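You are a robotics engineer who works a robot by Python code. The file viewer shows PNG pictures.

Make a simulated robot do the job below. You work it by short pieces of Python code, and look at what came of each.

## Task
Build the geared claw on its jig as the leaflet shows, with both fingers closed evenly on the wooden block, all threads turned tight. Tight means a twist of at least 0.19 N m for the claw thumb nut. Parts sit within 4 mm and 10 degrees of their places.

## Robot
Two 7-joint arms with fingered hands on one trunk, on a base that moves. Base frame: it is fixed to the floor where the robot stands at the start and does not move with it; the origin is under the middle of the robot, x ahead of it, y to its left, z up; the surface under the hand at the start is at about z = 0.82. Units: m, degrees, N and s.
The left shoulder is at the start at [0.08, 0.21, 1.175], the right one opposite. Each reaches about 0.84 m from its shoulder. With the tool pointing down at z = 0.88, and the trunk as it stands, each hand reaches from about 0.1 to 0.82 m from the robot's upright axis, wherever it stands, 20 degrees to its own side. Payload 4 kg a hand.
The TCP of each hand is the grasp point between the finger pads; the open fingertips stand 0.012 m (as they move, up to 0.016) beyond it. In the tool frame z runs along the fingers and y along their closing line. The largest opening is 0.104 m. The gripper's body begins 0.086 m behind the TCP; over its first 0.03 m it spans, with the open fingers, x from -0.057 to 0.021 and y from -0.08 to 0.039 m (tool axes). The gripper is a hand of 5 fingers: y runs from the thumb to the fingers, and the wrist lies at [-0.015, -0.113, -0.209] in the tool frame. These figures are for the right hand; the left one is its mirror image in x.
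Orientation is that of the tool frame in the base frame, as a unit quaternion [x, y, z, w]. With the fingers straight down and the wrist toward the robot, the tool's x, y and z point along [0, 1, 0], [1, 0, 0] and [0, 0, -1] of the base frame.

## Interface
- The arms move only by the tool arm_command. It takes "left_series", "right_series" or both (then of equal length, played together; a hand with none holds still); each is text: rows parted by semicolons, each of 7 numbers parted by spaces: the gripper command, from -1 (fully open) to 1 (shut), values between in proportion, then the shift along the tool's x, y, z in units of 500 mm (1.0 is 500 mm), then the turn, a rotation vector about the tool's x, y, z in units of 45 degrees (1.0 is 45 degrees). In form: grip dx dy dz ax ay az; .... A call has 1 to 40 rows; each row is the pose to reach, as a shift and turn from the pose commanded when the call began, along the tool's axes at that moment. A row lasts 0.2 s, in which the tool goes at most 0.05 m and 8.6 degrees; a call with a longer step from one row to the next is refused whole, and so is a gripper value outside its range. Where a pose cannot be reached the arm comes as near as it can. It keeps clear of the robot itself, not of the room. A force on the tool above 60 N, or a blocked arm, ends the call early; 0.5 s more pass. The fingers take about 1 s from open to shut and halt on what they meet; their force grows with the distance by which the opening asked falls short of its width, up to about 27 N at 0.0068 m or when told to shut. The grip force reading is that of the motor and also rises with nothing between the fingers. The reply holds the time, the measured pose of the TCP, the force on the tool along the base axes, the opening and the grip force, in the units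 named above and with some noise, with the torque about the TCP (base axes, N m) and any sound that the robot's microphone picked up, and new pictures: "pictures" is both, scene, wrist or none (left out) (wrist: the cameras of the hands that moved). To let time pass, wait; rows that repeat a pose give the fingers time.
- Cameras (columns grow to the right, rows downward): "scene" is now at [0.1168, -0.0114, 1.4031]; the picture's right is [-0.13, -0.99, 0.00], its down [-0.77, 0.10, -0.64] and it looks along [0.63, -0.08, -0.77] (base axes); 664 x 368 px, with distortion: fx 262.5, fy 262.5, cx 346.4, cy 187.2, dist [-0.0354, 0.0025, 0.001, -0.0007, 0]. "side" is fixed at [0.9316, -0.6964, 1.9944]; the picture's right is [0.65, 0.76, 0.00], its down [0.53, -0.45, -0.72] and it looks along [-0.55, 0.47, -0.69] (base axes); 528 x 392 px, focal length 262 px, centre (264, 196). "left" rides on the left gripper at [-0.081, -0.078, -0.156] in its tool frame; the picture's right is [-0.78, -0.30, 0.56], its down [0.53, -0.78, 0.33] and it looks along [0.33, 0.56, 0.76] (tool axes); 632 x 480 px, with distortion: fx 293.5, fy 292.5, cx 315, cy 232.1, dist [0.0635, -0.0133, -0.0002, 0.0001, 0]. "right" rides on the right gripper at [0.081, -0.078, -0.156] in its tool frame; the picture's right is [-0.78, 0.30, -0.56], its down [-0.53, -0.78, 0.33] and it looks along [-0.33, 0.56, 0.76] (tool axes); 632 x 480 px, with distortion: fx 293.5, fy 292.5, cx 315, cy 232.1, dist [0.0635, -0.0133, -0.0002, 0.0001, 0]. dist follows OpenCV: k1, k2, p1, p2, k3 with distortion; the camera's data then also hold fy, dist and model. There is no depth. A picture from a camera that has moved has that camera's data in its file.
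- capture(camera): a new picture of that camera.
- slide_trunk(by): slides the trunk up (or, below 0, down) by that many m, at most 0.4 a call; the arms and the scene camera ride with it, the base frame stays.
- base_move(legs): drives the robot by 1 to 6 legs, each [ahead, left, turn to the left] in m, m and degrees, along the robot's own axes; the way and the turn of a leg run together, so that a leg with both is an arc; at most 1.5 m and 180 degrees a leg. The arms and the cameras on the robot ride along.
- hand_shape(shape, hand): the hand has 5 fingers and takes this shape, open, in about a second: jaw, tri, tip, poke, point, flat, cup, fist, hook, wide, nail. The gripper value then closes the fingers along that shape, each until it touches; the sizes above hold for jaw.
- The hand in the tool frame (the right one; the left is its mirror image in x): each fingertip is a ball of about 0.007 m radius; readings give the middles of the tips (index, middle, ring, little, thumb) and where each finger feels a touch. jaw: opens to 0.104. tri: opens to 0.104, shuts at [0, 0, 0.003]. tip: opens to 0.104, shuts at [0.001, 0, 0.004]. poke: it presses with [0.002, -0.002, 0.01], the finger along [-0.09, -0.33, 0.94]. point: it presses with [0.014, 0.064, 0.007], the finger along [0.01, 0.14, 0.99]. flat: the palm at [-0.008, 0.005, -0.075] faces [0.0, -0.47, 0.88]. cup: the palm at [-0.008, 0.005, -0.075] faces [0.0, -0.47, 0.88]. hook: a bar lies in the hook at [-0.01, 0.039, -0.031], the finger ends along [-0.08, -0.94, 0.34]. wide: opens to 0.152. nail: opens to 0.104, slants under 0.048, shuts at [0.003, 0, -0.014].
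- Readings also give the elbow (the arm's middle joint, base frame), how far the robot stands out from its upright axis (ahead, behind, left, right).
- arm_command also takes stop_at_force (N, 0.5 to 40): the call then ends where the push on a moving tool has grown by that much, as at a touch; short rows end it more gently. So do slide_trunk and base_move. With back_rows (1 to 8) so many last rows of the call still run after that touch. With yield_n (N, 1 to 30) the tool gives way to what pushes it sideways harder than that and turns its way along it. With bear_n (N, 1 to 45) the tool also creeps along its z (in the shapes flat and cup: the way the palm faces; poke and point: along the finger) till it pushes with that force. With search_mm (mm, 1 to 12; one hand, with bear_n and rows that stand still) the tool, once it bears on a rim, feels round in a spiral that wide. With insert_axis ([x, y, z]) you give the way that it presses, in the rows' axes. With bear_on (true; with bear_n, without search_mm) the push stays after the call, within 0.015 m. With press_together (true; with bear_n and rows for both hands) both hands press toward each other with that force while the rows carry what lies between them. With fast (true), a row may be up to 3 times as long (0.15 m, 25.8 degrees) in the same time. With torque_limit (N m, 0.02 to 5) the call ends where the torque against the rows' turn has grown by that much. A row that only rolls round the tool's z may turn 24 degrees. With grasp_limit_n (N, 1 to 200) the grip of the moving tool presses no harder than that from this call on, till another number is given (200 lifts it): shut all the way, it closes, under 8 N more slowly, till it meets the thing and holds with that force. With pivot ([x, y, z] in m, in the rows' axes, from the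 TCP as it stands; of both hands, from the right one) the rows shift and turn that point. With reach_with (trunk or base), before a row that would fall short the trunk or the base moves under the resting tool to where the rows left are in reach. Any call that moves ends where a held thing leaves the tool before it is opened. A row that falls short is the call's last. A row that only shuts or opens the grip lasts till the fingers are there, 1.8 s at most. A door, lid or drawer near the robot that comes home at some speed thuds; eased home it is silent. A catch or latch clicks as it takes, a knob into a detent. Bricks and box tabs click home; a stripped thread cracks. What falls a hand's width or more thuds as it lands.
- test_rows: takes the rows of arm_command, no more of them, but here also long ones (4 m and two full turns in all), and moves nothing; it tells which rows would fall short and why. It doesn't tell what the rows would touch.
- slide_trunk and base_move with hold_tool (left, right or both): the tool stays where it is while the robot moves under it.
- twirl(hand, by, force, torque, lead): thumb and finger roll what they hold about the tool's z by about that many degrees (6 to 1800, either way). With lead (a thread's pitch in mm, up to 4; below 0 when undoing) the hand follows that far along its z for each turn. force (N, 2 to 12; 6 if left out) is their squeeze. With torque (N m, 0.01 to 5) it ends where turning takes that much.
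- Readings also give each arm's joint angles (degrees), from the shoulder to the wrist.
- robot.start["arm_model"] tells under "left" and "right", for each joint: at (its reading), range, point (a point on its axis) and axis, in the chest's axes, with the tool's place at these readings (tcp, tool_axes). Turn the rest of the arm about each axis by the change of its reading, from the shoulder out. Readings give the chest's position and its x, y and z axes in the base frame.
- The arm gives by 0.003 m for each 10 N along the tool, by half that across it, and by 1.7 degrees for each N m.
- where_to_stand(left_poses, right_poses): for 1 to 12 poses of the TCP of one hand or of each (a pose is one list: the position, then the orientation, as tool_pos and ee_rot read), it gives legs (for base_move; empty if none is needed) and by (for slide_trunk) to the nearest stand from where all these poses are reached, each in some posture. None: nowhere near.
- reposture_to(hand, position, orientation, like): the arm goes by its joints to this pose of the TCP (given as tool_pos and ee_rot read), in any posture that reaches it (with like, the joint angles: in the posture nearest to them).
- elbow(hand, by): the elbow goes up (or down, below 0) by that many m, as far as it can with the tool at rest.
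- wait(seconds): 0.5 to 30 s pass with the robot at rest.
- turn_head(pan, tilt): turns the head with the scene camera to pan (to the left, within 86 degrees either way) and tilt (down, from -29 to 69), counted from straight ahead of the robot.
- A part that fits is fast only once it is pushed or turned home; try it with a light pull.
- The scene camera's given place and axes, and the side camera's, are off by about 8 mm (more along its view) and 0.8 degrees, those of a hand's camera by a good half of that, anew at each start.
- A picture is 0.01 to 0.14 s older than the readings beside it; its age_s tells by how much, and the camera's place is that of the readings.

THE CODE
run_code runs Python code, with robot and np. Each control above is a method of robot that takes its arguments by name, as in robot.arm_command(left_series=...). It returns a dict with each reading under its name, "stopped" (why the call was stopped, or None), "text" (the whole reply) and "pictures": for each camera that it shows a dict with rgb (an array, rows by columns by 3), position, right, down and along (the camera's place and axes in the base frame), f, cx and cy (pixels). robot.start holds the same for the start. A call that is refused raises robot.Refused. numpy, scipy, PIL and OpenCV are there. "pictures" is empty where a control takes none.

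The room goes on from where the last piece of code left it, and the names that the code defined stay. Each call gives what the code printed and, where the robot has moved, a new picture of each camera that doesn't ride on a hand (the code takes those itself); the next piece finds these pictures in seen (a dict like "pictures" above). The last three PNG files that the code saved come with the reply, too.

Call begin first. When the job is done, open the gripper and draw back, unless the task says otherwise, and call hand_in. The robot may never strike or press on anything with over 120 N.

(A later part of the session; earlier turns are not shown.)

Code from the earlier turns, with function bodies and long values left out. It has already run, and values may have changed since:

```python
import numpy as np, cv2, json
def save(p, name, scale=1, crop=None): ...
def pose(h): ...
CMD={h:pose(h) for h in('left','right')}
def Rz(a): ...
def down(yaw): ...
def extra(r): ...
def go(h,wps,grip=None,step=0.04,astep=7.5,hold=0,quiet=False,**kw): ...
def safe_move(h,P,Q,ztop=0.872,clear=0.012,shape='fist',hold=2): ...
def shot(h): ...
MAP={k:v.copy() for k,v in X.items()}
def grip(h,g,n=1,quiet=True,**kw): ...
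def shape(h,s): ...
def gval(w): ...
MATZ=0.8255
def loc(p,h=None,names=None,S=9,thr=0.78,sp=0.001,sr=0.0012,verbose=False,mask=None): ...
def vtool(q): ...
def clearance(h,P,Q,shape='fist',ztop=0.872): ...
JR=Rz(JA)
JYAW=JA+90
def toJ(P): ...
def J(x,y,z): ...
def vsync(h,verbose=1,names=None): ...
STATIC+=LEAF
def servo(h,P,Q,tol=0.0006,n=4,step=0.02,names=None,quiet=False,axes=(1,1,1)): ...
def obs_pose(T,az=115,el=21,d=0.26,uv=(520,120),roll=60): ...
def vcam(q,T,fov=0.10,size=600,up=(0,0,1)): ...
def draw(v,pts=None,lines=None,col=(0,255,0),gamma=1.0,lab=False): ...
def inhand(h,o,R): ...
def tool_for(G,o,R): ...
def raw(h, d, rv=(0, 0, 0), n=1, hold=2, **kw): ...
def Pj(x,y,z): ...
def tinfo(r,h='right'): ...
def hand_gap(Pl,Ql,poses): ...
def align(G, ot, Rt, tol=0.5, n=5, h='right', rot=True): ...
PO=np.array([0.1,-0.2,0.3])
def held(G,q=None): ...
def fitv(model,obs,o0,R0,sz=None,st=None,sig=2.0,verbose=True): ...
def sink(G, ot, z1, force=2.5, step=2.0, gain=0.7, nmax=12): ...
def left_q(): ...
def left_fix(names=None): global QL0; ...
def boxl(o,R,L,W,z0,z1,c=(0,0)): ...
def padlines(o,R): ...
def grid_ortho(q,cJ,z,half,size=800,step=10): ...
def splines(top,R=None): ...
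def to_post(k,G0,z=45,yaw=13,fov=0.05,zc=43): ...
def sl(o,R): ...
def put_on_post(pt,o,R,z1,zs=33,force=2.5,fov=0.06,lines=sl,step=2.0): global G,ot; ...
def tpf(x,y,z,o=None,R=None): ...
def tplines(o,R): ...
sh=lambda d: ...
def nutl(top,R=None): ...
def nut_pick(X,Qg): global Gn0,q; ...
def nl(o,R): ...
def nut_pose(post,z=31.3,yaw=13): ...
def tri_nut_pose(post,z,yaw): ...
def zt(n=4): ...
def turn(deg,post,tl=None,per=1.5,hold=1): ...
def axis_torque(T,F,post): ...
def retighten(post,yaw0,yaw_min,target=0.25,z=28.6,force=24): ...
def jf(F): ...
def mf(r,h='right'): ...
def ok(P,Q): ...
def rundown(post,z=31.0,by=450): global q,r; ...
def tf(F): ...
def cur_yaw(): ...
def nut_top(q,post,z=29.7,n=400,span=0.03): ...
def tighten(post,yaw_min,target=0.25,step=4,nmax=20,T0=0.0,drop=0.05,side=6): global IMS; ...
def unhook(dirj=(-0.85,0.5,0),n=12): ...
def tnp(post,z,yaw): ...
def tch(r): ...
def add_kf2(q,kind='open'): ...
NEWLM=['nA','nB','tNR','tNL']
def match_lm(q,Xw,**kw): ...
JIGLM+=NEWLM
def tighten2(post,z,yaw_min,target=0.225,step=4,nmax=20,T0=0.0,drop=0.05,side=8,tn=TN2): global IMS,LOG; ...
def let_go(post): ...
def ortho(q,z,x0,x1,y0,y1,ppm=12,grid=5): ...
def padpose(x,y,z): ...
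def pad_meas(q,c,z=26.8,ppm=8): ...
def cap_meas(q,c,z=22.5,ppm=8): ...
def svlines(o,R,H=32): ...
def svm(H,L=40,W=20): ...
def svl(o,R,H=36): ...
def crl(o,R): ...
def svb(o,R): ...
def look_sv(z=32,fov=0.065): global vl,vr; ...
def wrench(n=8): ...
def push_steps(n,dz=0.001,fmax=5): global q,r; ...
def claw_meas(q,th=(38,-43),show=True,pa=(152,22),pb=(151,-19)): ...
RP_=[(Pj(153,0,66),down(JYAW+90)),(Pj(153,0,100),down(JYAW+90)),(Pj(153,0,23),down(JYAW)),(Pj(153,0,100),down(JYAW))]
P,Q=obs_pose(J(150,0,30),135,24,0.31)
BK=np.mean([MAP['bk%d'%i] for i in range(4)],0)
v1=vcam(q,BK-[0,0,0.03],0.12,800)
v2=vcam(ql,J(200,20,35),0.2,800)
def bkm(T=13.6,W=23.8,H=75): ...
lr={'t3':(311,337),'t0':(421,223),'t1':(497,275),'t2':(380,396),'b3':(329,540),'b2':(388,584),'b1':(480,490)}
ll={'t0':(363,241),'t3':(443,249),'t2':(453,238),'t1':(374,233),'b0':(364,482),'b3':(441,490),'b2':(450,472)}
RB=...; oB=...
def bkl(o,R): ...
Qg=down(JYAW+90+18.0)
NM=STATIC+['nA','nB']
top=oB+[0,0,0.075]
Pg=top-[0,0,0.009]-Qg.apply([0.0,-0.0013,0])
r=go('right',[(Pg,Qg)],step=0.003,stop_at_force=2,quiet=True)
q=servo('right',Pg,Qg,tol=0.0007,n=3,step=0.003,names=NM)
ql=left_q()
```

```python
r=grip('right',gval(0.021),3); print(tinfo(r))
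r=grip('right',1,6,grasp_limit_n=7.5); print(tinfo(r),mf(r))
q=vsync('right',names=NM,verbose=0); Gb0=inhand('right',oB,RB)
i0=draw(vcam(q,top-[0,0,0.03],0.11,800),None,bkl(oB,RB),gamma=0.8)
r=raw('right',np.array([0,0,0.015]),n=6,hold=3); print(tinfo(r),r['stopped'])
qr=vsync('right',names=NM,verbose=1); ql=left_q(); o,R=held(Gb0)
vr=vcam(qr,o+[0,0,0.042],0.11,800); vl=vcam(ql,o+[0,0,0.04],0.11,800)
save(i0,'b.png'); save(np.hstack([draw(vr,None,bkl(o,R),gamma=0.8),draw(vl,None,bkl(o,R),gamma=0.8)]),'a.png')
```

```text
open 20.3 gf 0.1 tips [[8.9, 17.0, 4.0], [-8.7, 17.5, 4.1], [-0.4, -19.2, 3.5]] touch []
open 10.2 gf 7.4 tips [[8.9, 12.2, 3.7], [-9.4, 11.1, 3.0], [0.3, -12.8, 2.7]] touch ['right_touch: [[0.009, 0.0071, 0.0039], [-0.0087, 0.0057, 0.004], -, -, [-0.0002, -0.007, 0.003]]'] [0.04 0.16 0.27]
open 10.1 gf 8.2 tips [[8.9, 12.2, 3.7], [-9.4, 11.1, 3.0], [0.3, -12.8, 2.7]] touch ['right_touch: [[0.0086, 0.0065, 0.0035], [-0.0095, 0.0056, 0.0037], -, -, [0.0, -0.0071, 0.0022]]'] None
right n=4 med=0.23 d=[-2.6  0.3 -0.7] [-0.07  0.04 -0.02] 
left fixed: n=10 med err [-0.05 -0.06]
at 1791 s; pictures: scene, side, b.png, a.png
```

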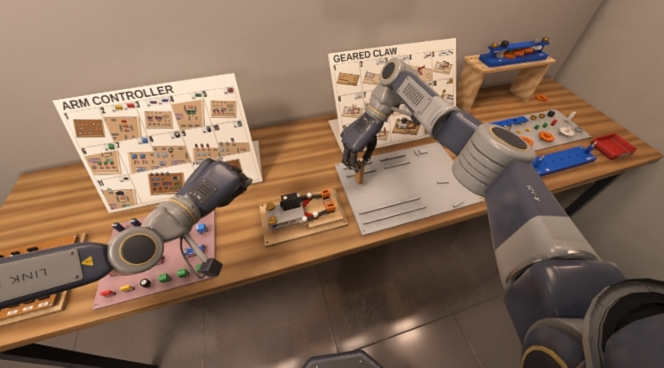

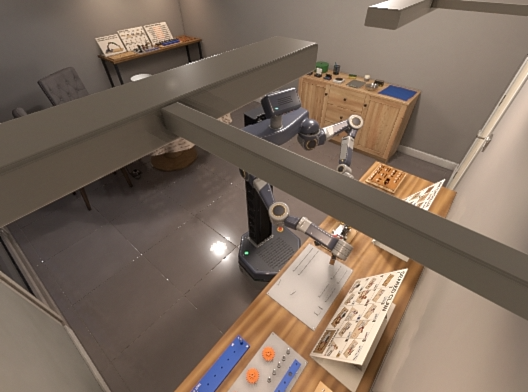

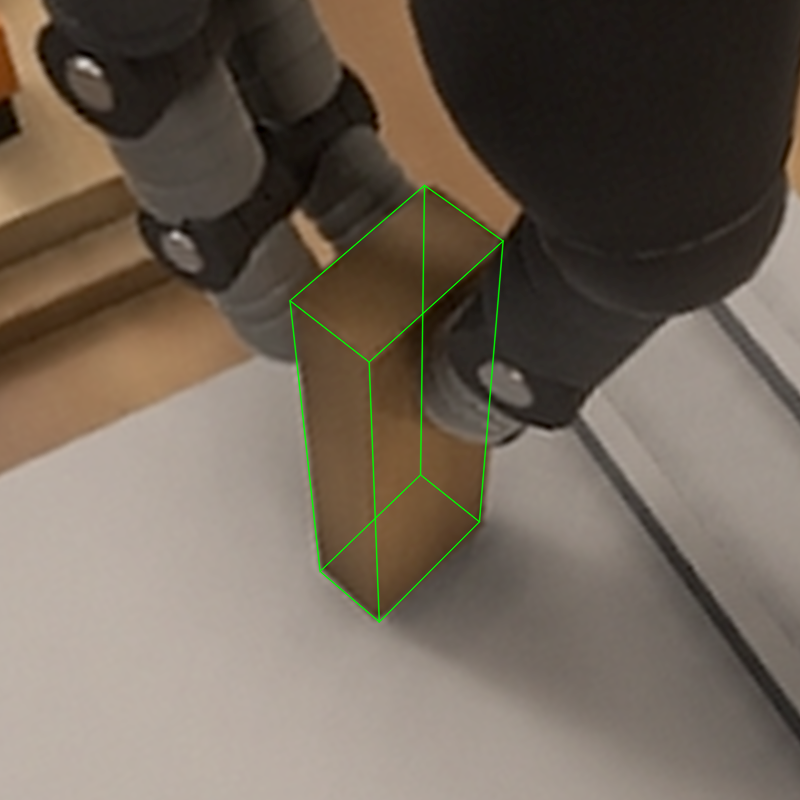

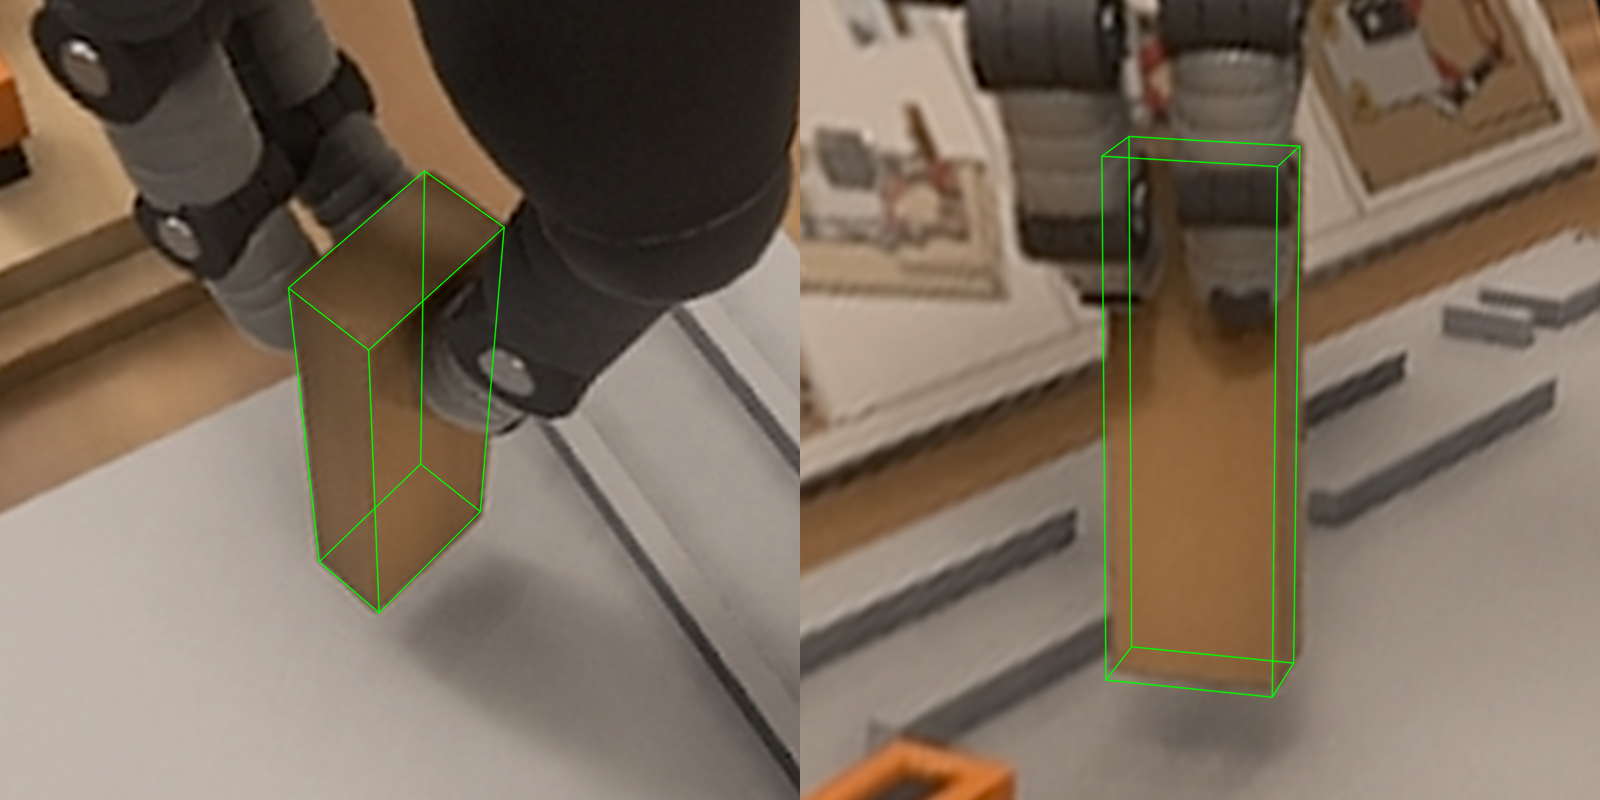

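```python
P,Q=tool_for(Gb0,Pj(152.8,2.0,38),JR); print(np.round(P,4))
P0,Q0=CMD['right']; zz=P[2]+0.006
r=go('right',[(np.r_[P0[:2],zz],Q0),(np.r_[P[:2],zz],Q),(P,Q)],hold=3,quiet=True,step=0.012,astep=3); print(tinfo(r),extra(r))
def look_bk(G_,z=40,fov=0.11):
    global vr,vl,qr,ql
    qr=loc(shot('right'),names=NM2,verbose=2); ql=left_q(); CMD['right']=vtool(qr); o,R=held(G_)
    print(np.round(toJ(o)-PO,1),np.round((JR.inv()*R).as_euler('ZYX',degrees=True),1))
    vr=vcam(qr,J(153,0,z),fov,900); vl=vcam(ql,J(153,0,z),fov,900)
    save(np.hstack([draw(vr,gamma=0.7),draw(vl,gamma=0.7)]),'a.png')
    rr=[np.array([MAP['rr%d'%(i%4)] for i in range(5)])]
    save(np.hstack([draw(vr,None,bkl(o,R)+rr,gamma=0.7),draw(vl,None,bkl(o,R)+rr,gamma=0.7)]),'b.png')
    return o,R
NM2=[n for n in JIGLM if n!='tNL']
o,R=look_bk(Gb0,z=55,fov=0.14)
```

```text
[0.5244 0.1222 0.9465]
open 10.9 gf 7.0 tips [[8.9, 12.2, 3.7], [-9.4, 11.1, 3.0], [1.3, -12.7, 2.3]] touch ['right_touch: [[0.0089, 0.0071, 0.0046], [-0.0091, 0.006, 0.0043], -, -, [0.0002, -0.0064, 0.0028]]'] ["right joints allow a turn about the tool's z of: [230.0, -70.0]"]
right n=6 med=0.19 d=[-1.4  0.4 -0.5] [0.01 0.04 0.01] {'jNL': 0.2, 'jNR': 0.2, 'jFR': 0.7, 'pl3': 0.2, 'jcNL': 0.2, 'mFL': 0.3}
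left fixed: n=10 med err [-0.   -0.12]
[153.4  -0.1  38.3] [ 0.1  0.1 -0. ]
at 1795 s; pictures: scene, side, a.png, b.png
```

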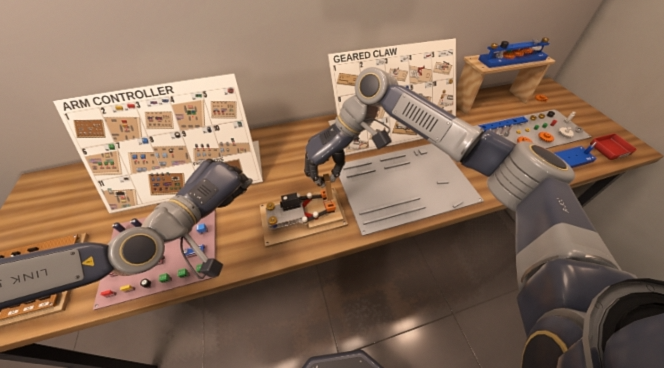

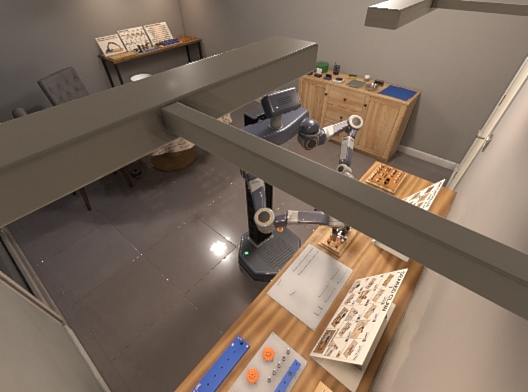

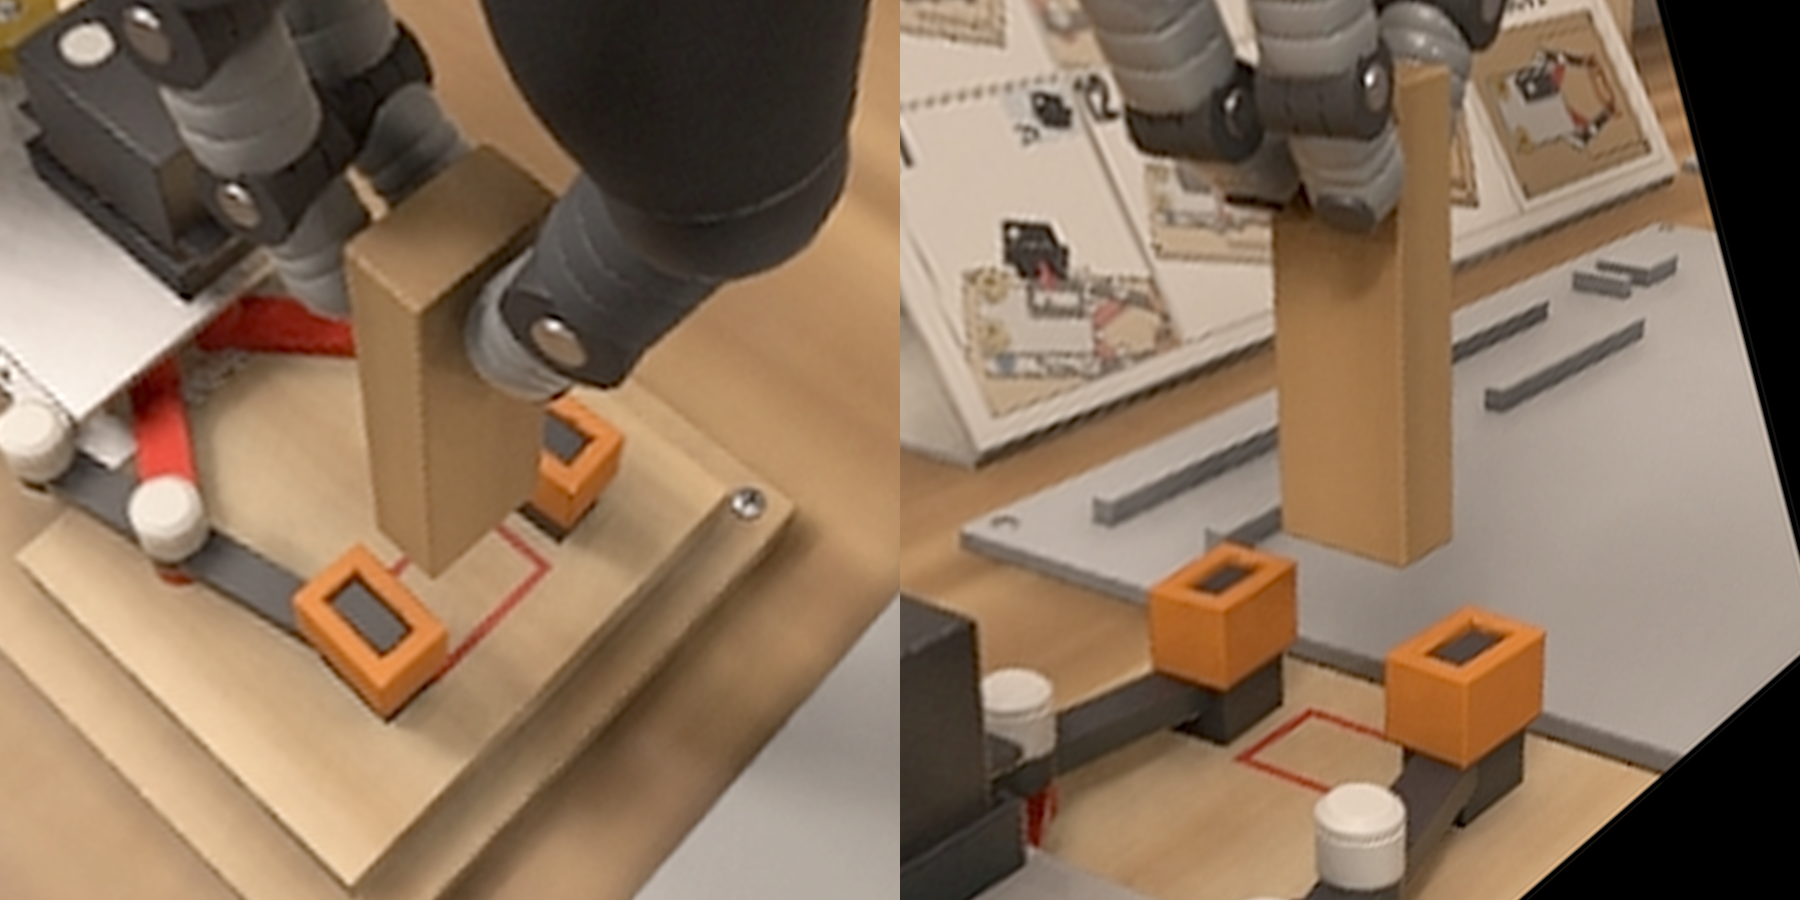

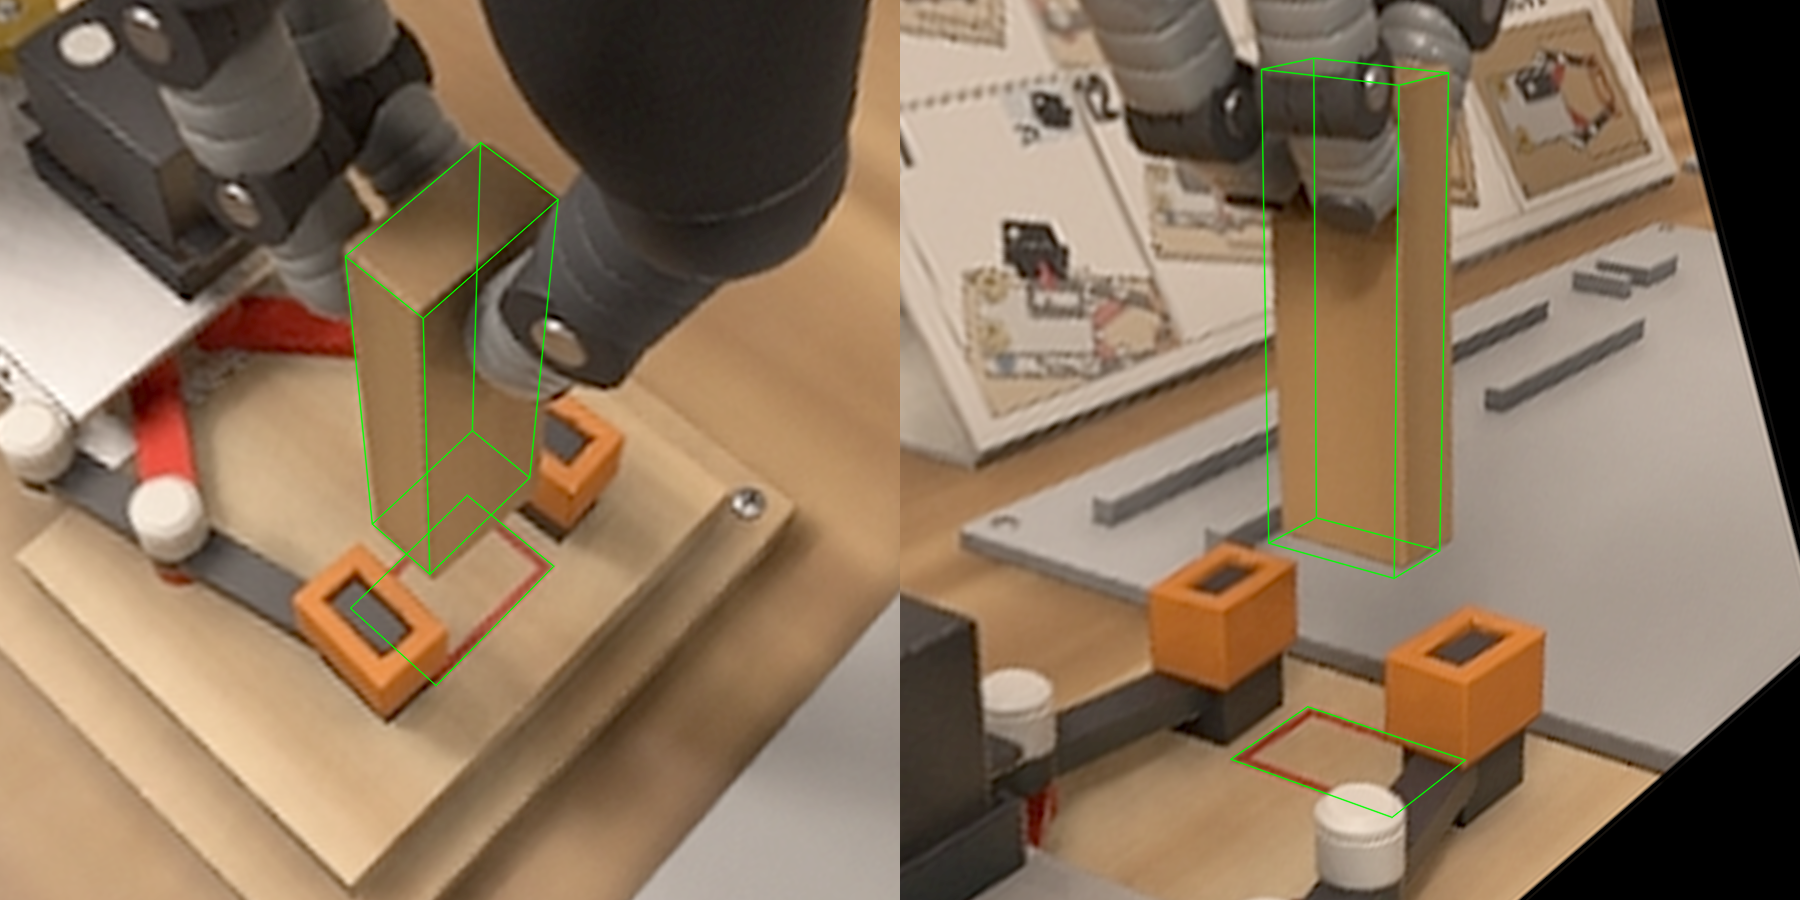

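```python
BM=bkm(13,24,75)
def bkm2(): return bkm(13,24,75)
lr={'t3':(347,255),'t0':(483,143),'t2':(418,313),'b3':(378,527),'b2':(436,576),('b2','b1'):[(490,530)],('t1','b1'):[(541,440)]}
ll={'b0':(383,536),'b3':(503,567),'b2':(552,541),'t3':(500,78),'t2':(549,66),('t0','b0'):[(372,250)]}
o1,R1=fitv(BM,[(vr,lr),(vl,ll)],o,R)
G=inhand('right',o1,R1)
JIGLM_save=list(JIGLM); JIGLM[:]=NM2
q,e=align(G,Pj(152.8,2.0,34),JR,tol=0.8,n=2)
q,e=align(G,Pj(152.8,2.0,30),JR,tol=0.6,n=4,rot=False)
o,R=look_bk(G,z=40,fov=0.12)
```

```text
fit P [155.6  -0.7  39.2] ypr [-1.4 -1.3 -0.2] sd [0.2 0.2 0.1] [0.2 0.2 0.6] res [-3, -3, 1, -1, 2, 2, 0, 3, -2, 6, 0, 0, -3, -2, 0, 2, -2, 0, -1, 1, 2, -1, -1]
  align [ 2.8 -2.7  5.3] [-0.2 -1.3 -1.4] 6
  align [0.5 0.1 0.1] [-0.  -0.1 -0.1] 7
  align [0.4 0.  4. ] [-0.  -0.1 -0.1] 7
  align [-0.6 -0.8  0.2] [ 0.1 -0.  -0.1] 6
  align [-0.   1.1  0.4] [-0.  -0.1 -0.1] 5
  align [-0.9  0.4 -0.2] [ 0.  -0.1 -0.1] 6
  align [-0.6  0.4 -0. ] [ 0.  -0.  -0.1] 6
right n=6 med=0.17 d=[-0.8  1.   0. ] [0.03 0.02 0.02] {'jNL': 0.2, 'jNR': 0.2, 'jFR': 0.6, 'pl3': 0.1, 'jcNL': 0.1, 'mFL': 0.3}
left fixed: n=10 med err [-0.03 -0.07]
[152.2   2.4  30. ] [-0.1 -0.   0. ]
at 1799 s; pictures: scene, side, a.png, b.png
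```

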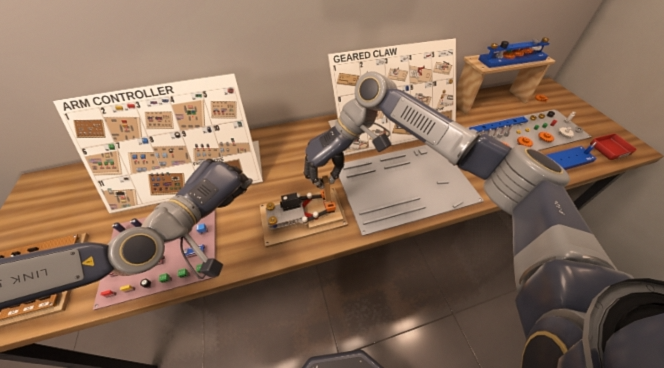

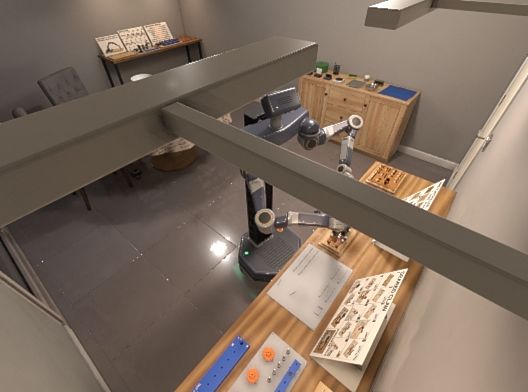

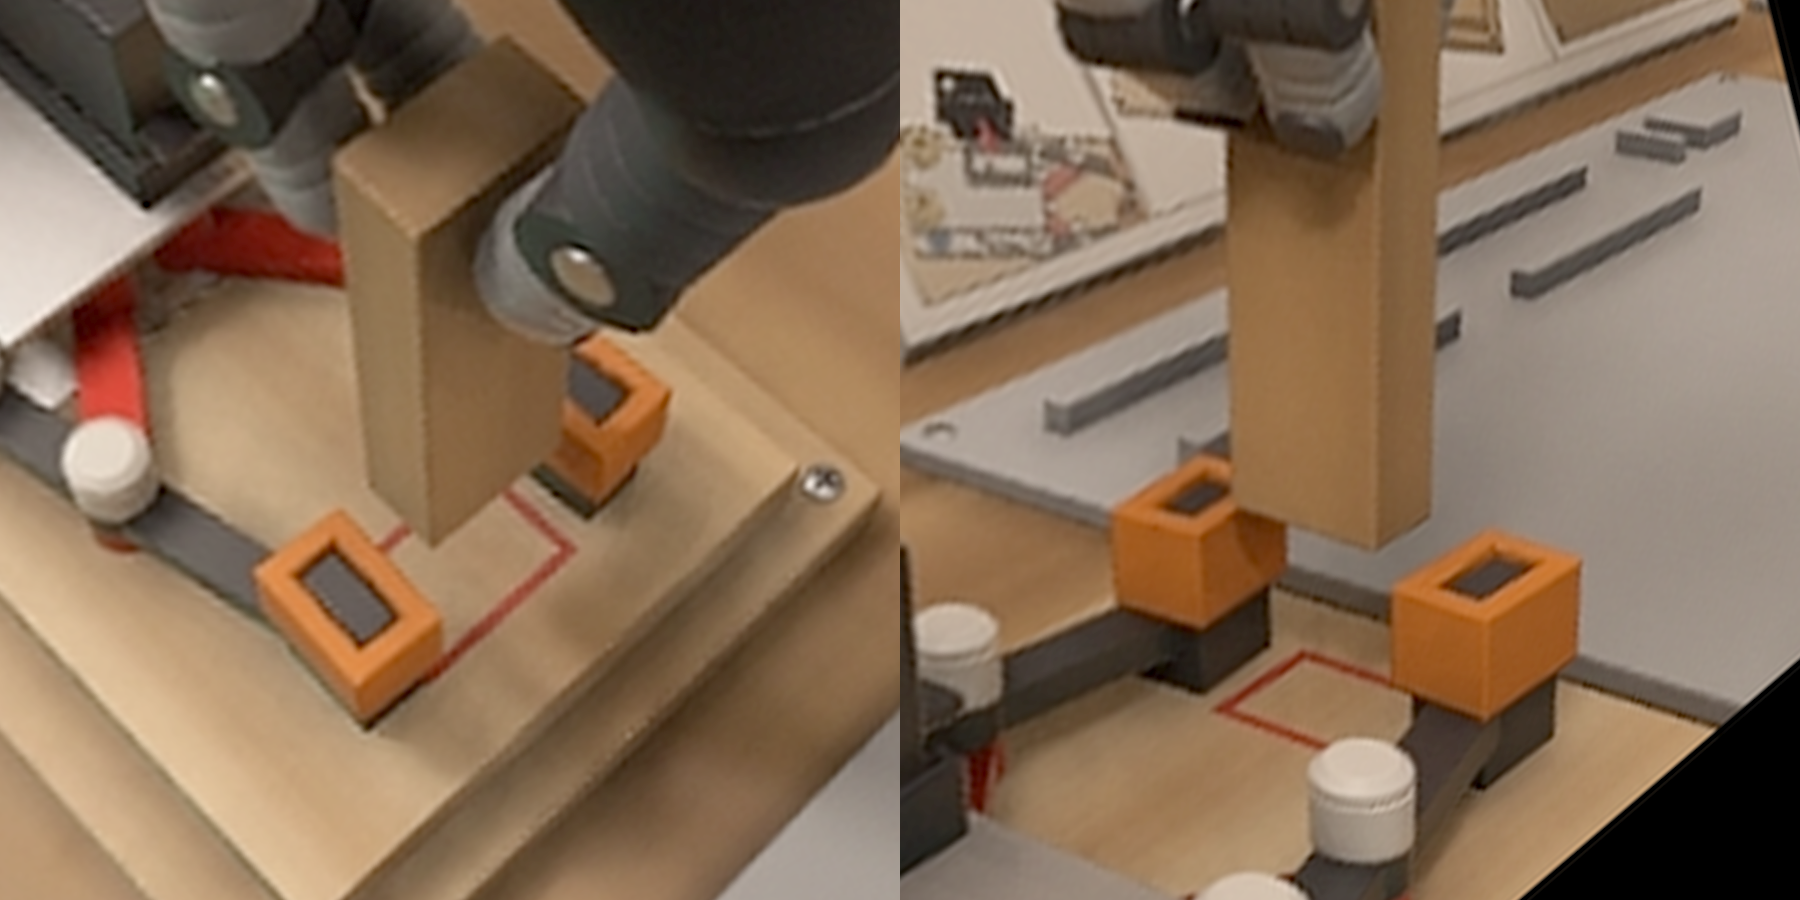

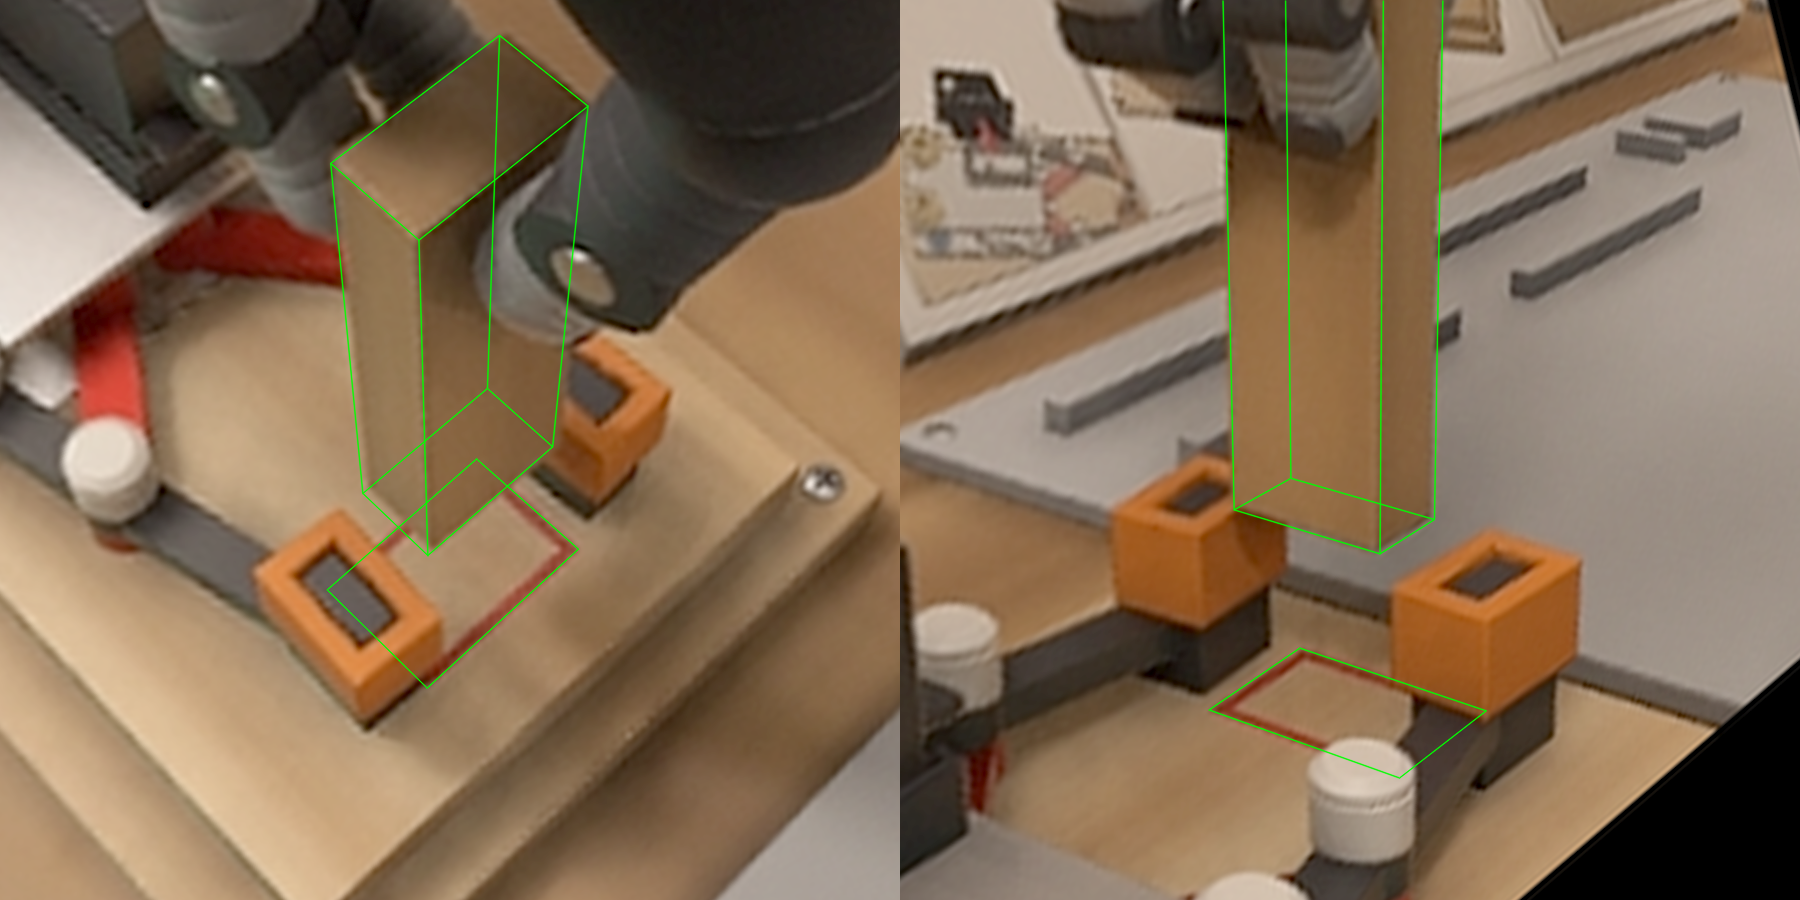

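```python
okk=sink(G,Pj(152.6,1.2,0),20,force=2.5,step=4)
if okk: okk=sink(G,Pj(152.6,0.3,0),3.5,force=2.5,step=5)
o,R=look_bk(G,z=35,fov=0.12)
```

```text
sink [-0.4  1.2] 30.0 [0.5 0.6 0. ] []
  sink [0.6 1.1] 26.0 [ 0.2  0.6 -0.3] []
  sink [-0.3  0.1] 21.9 [ 0.  -0.3  0. ] []
  sink [ 0.7 -0.1] 19.6 done
  sink [0.6 0.8] 19.6 [ 0.4  0.2 -1. ] []
  sink [0.3 0.6] 14.9 [ 1.6  0.2 -0.8] []
  sink [-0.4 -0.5] 9.0 [ 1.  -0.6  0.2] []
  sink [-0.3 -0. ] 5.5 [ 0.1 -0.2 -0.2] []
  sink [-0.4  0. ] 2.1 done
right n=6 med=0.26 d=[-0.2  0.3 -0.8] [ 0.03  0.05 -0.04] {'jNL': 0.3, 'jNR': 0.2, 'jFR': 0.8, 'pl3': 0.1, 'jcNL': 0.2, 'mFL': 0.4}
left fixed: n=8 med err [-0.02 -0.08]
[152.2   0.3   2.1] [-0.  -0.1  0.1]
at 1813 s; pictures: scene, side, a.png, b.png
```

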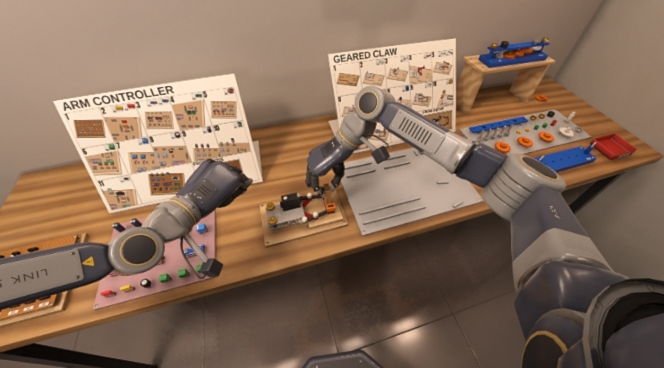

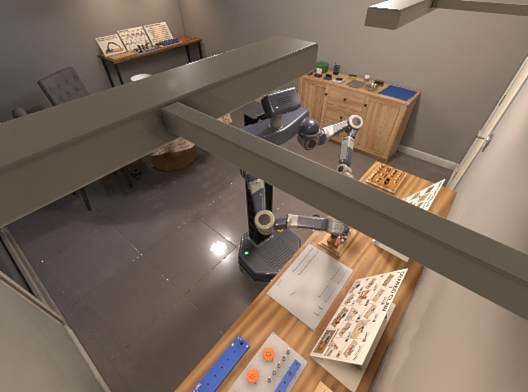

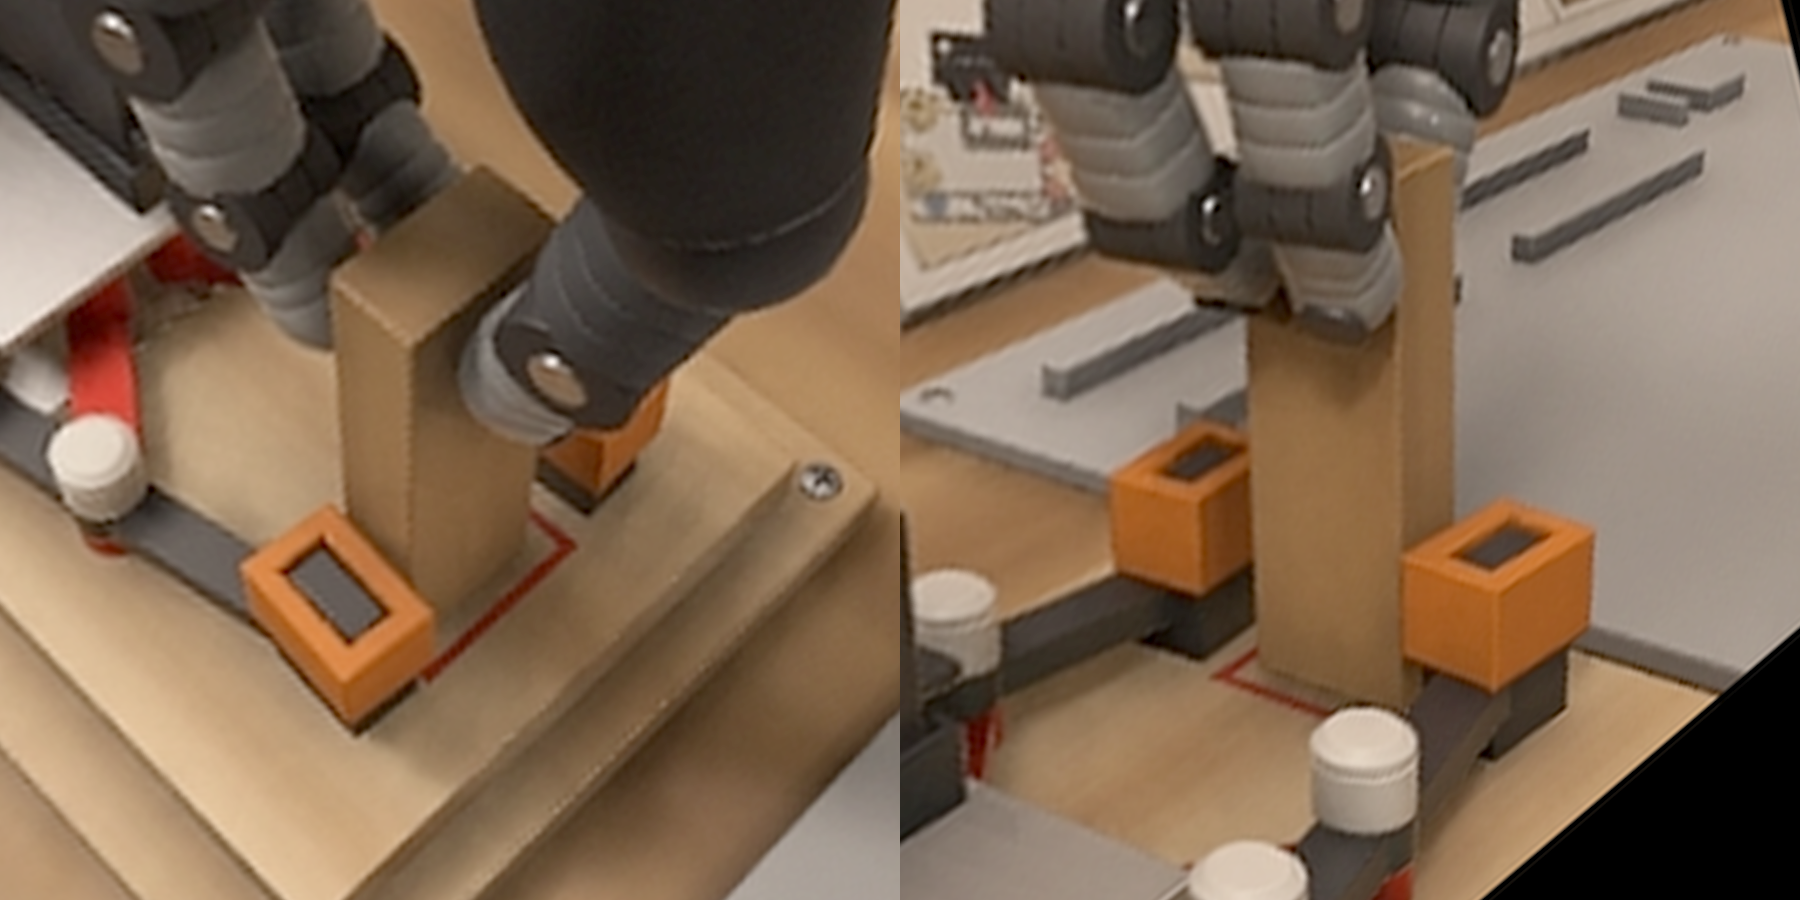

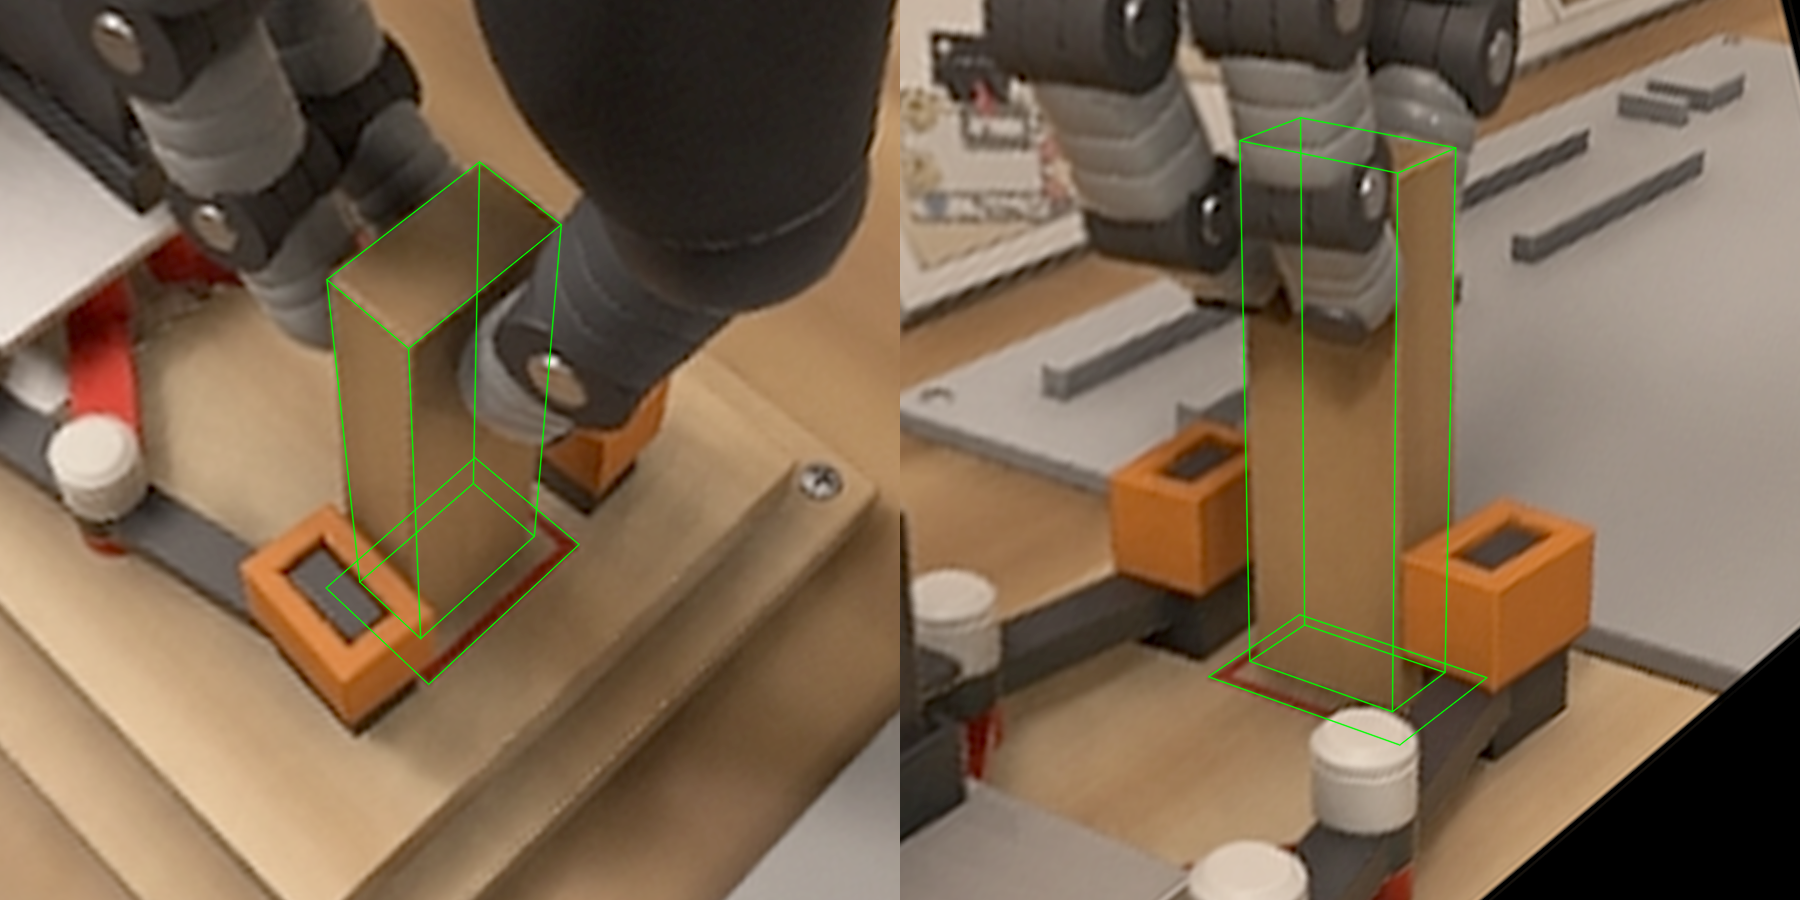

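```python
lr={'t3':(332,280),'t0':(482,165),'t2':(410,345),'b1':(530,538),('t3','b3'):[(345,500)],('t2','b2'):[(412,570)],('t1','b1'):[(537,460)],('b2','b1'):[(470,590)]}
ll={'b0':(359,663),'t2':(553,148),('t3','b3'):[(498,200),(502,540),(503,690)],('t2','b2'):[(554,500)],('t0','b0'):[(348,350),(355,600)],('b0','b3'):[(400,680),(470,700)]}
o1,R1=fitv(BM,[(vr,lr),(vl,ll)],o,R)
G=inhand('right',o1,R1)
ot=Pj(152.8,0.5,2.0)
q,e=align(G,ot,JR,tol=0.5,n=5)
```

```text
fit P [152.3  -1.1   2.1] ypr [ 0.2  0.1 -1.1] sd [0.2 0.2 0.2] [0.2 0.2 0.5] res [-3, -2, -1, -2, 2, 2, -3, 4, 1, 1, 0, -3, -1, 2, 2, -4, 0, -2, -2, 0, -1, 1, 1, -2]
  align [-0.5 -1.6  0.1] [-1.1  0.1  0.2] 6
  align [-0.5 -0.   0.1] [-0.1  0.3 -0.3] 5
  align [-0.3 -0.  -0.9] [-0.2  0.2 -0.4] 5
at 1814 s; pictures: scene, side
```

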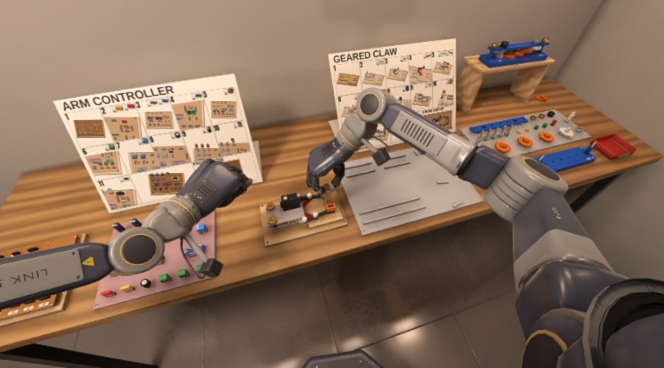

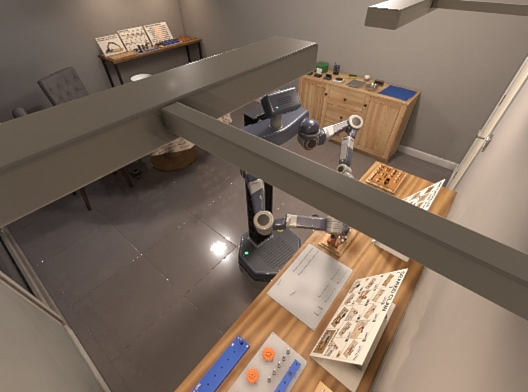

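```python
for i in range(5):
    r=raw('right',np.array([0,0,-0.0007]),n=2,hold=3)
    q=vsync('right',names=JIGLM,verbose=0); o,R=held(G,q); F=jf(mf(r)); print(np.round(toJ(o)-PO,1),F)
    if F[2]>1.0: break
o,R=look_bk(G,z=35,fov=0.12)
```

```text
[153.    0.4   0.8] [-0.1 -0.2 -0.4]
[152.9   0.4   0.8] [ 0.2 -0.2  0.2]
[152.9   0.4   0.8] [ 0.2  0.1 -0.2]
[151.9  -0.3  -0.1] [-0.3  0.2  1. ]
[151.9   0.8  -0.3] [-0.1 -0.8  4. ]
right n=5 med=0.23 d=[-0.3  1.4 -2. ] [ 0.01 -0.    0.04] {'jNL': 0.3, 'jNR': 0.2, 'jFR': 0.1, 'pl3': 0.2, 'mFL': 0.2}
left fixed: n=8 med err [ 0.02 -0.1 ]
[151.9   0.8  -0.3] [-0.3  0.3 -0.2]
at 1820 s; pictures: scene, side, a.png, b.png
```

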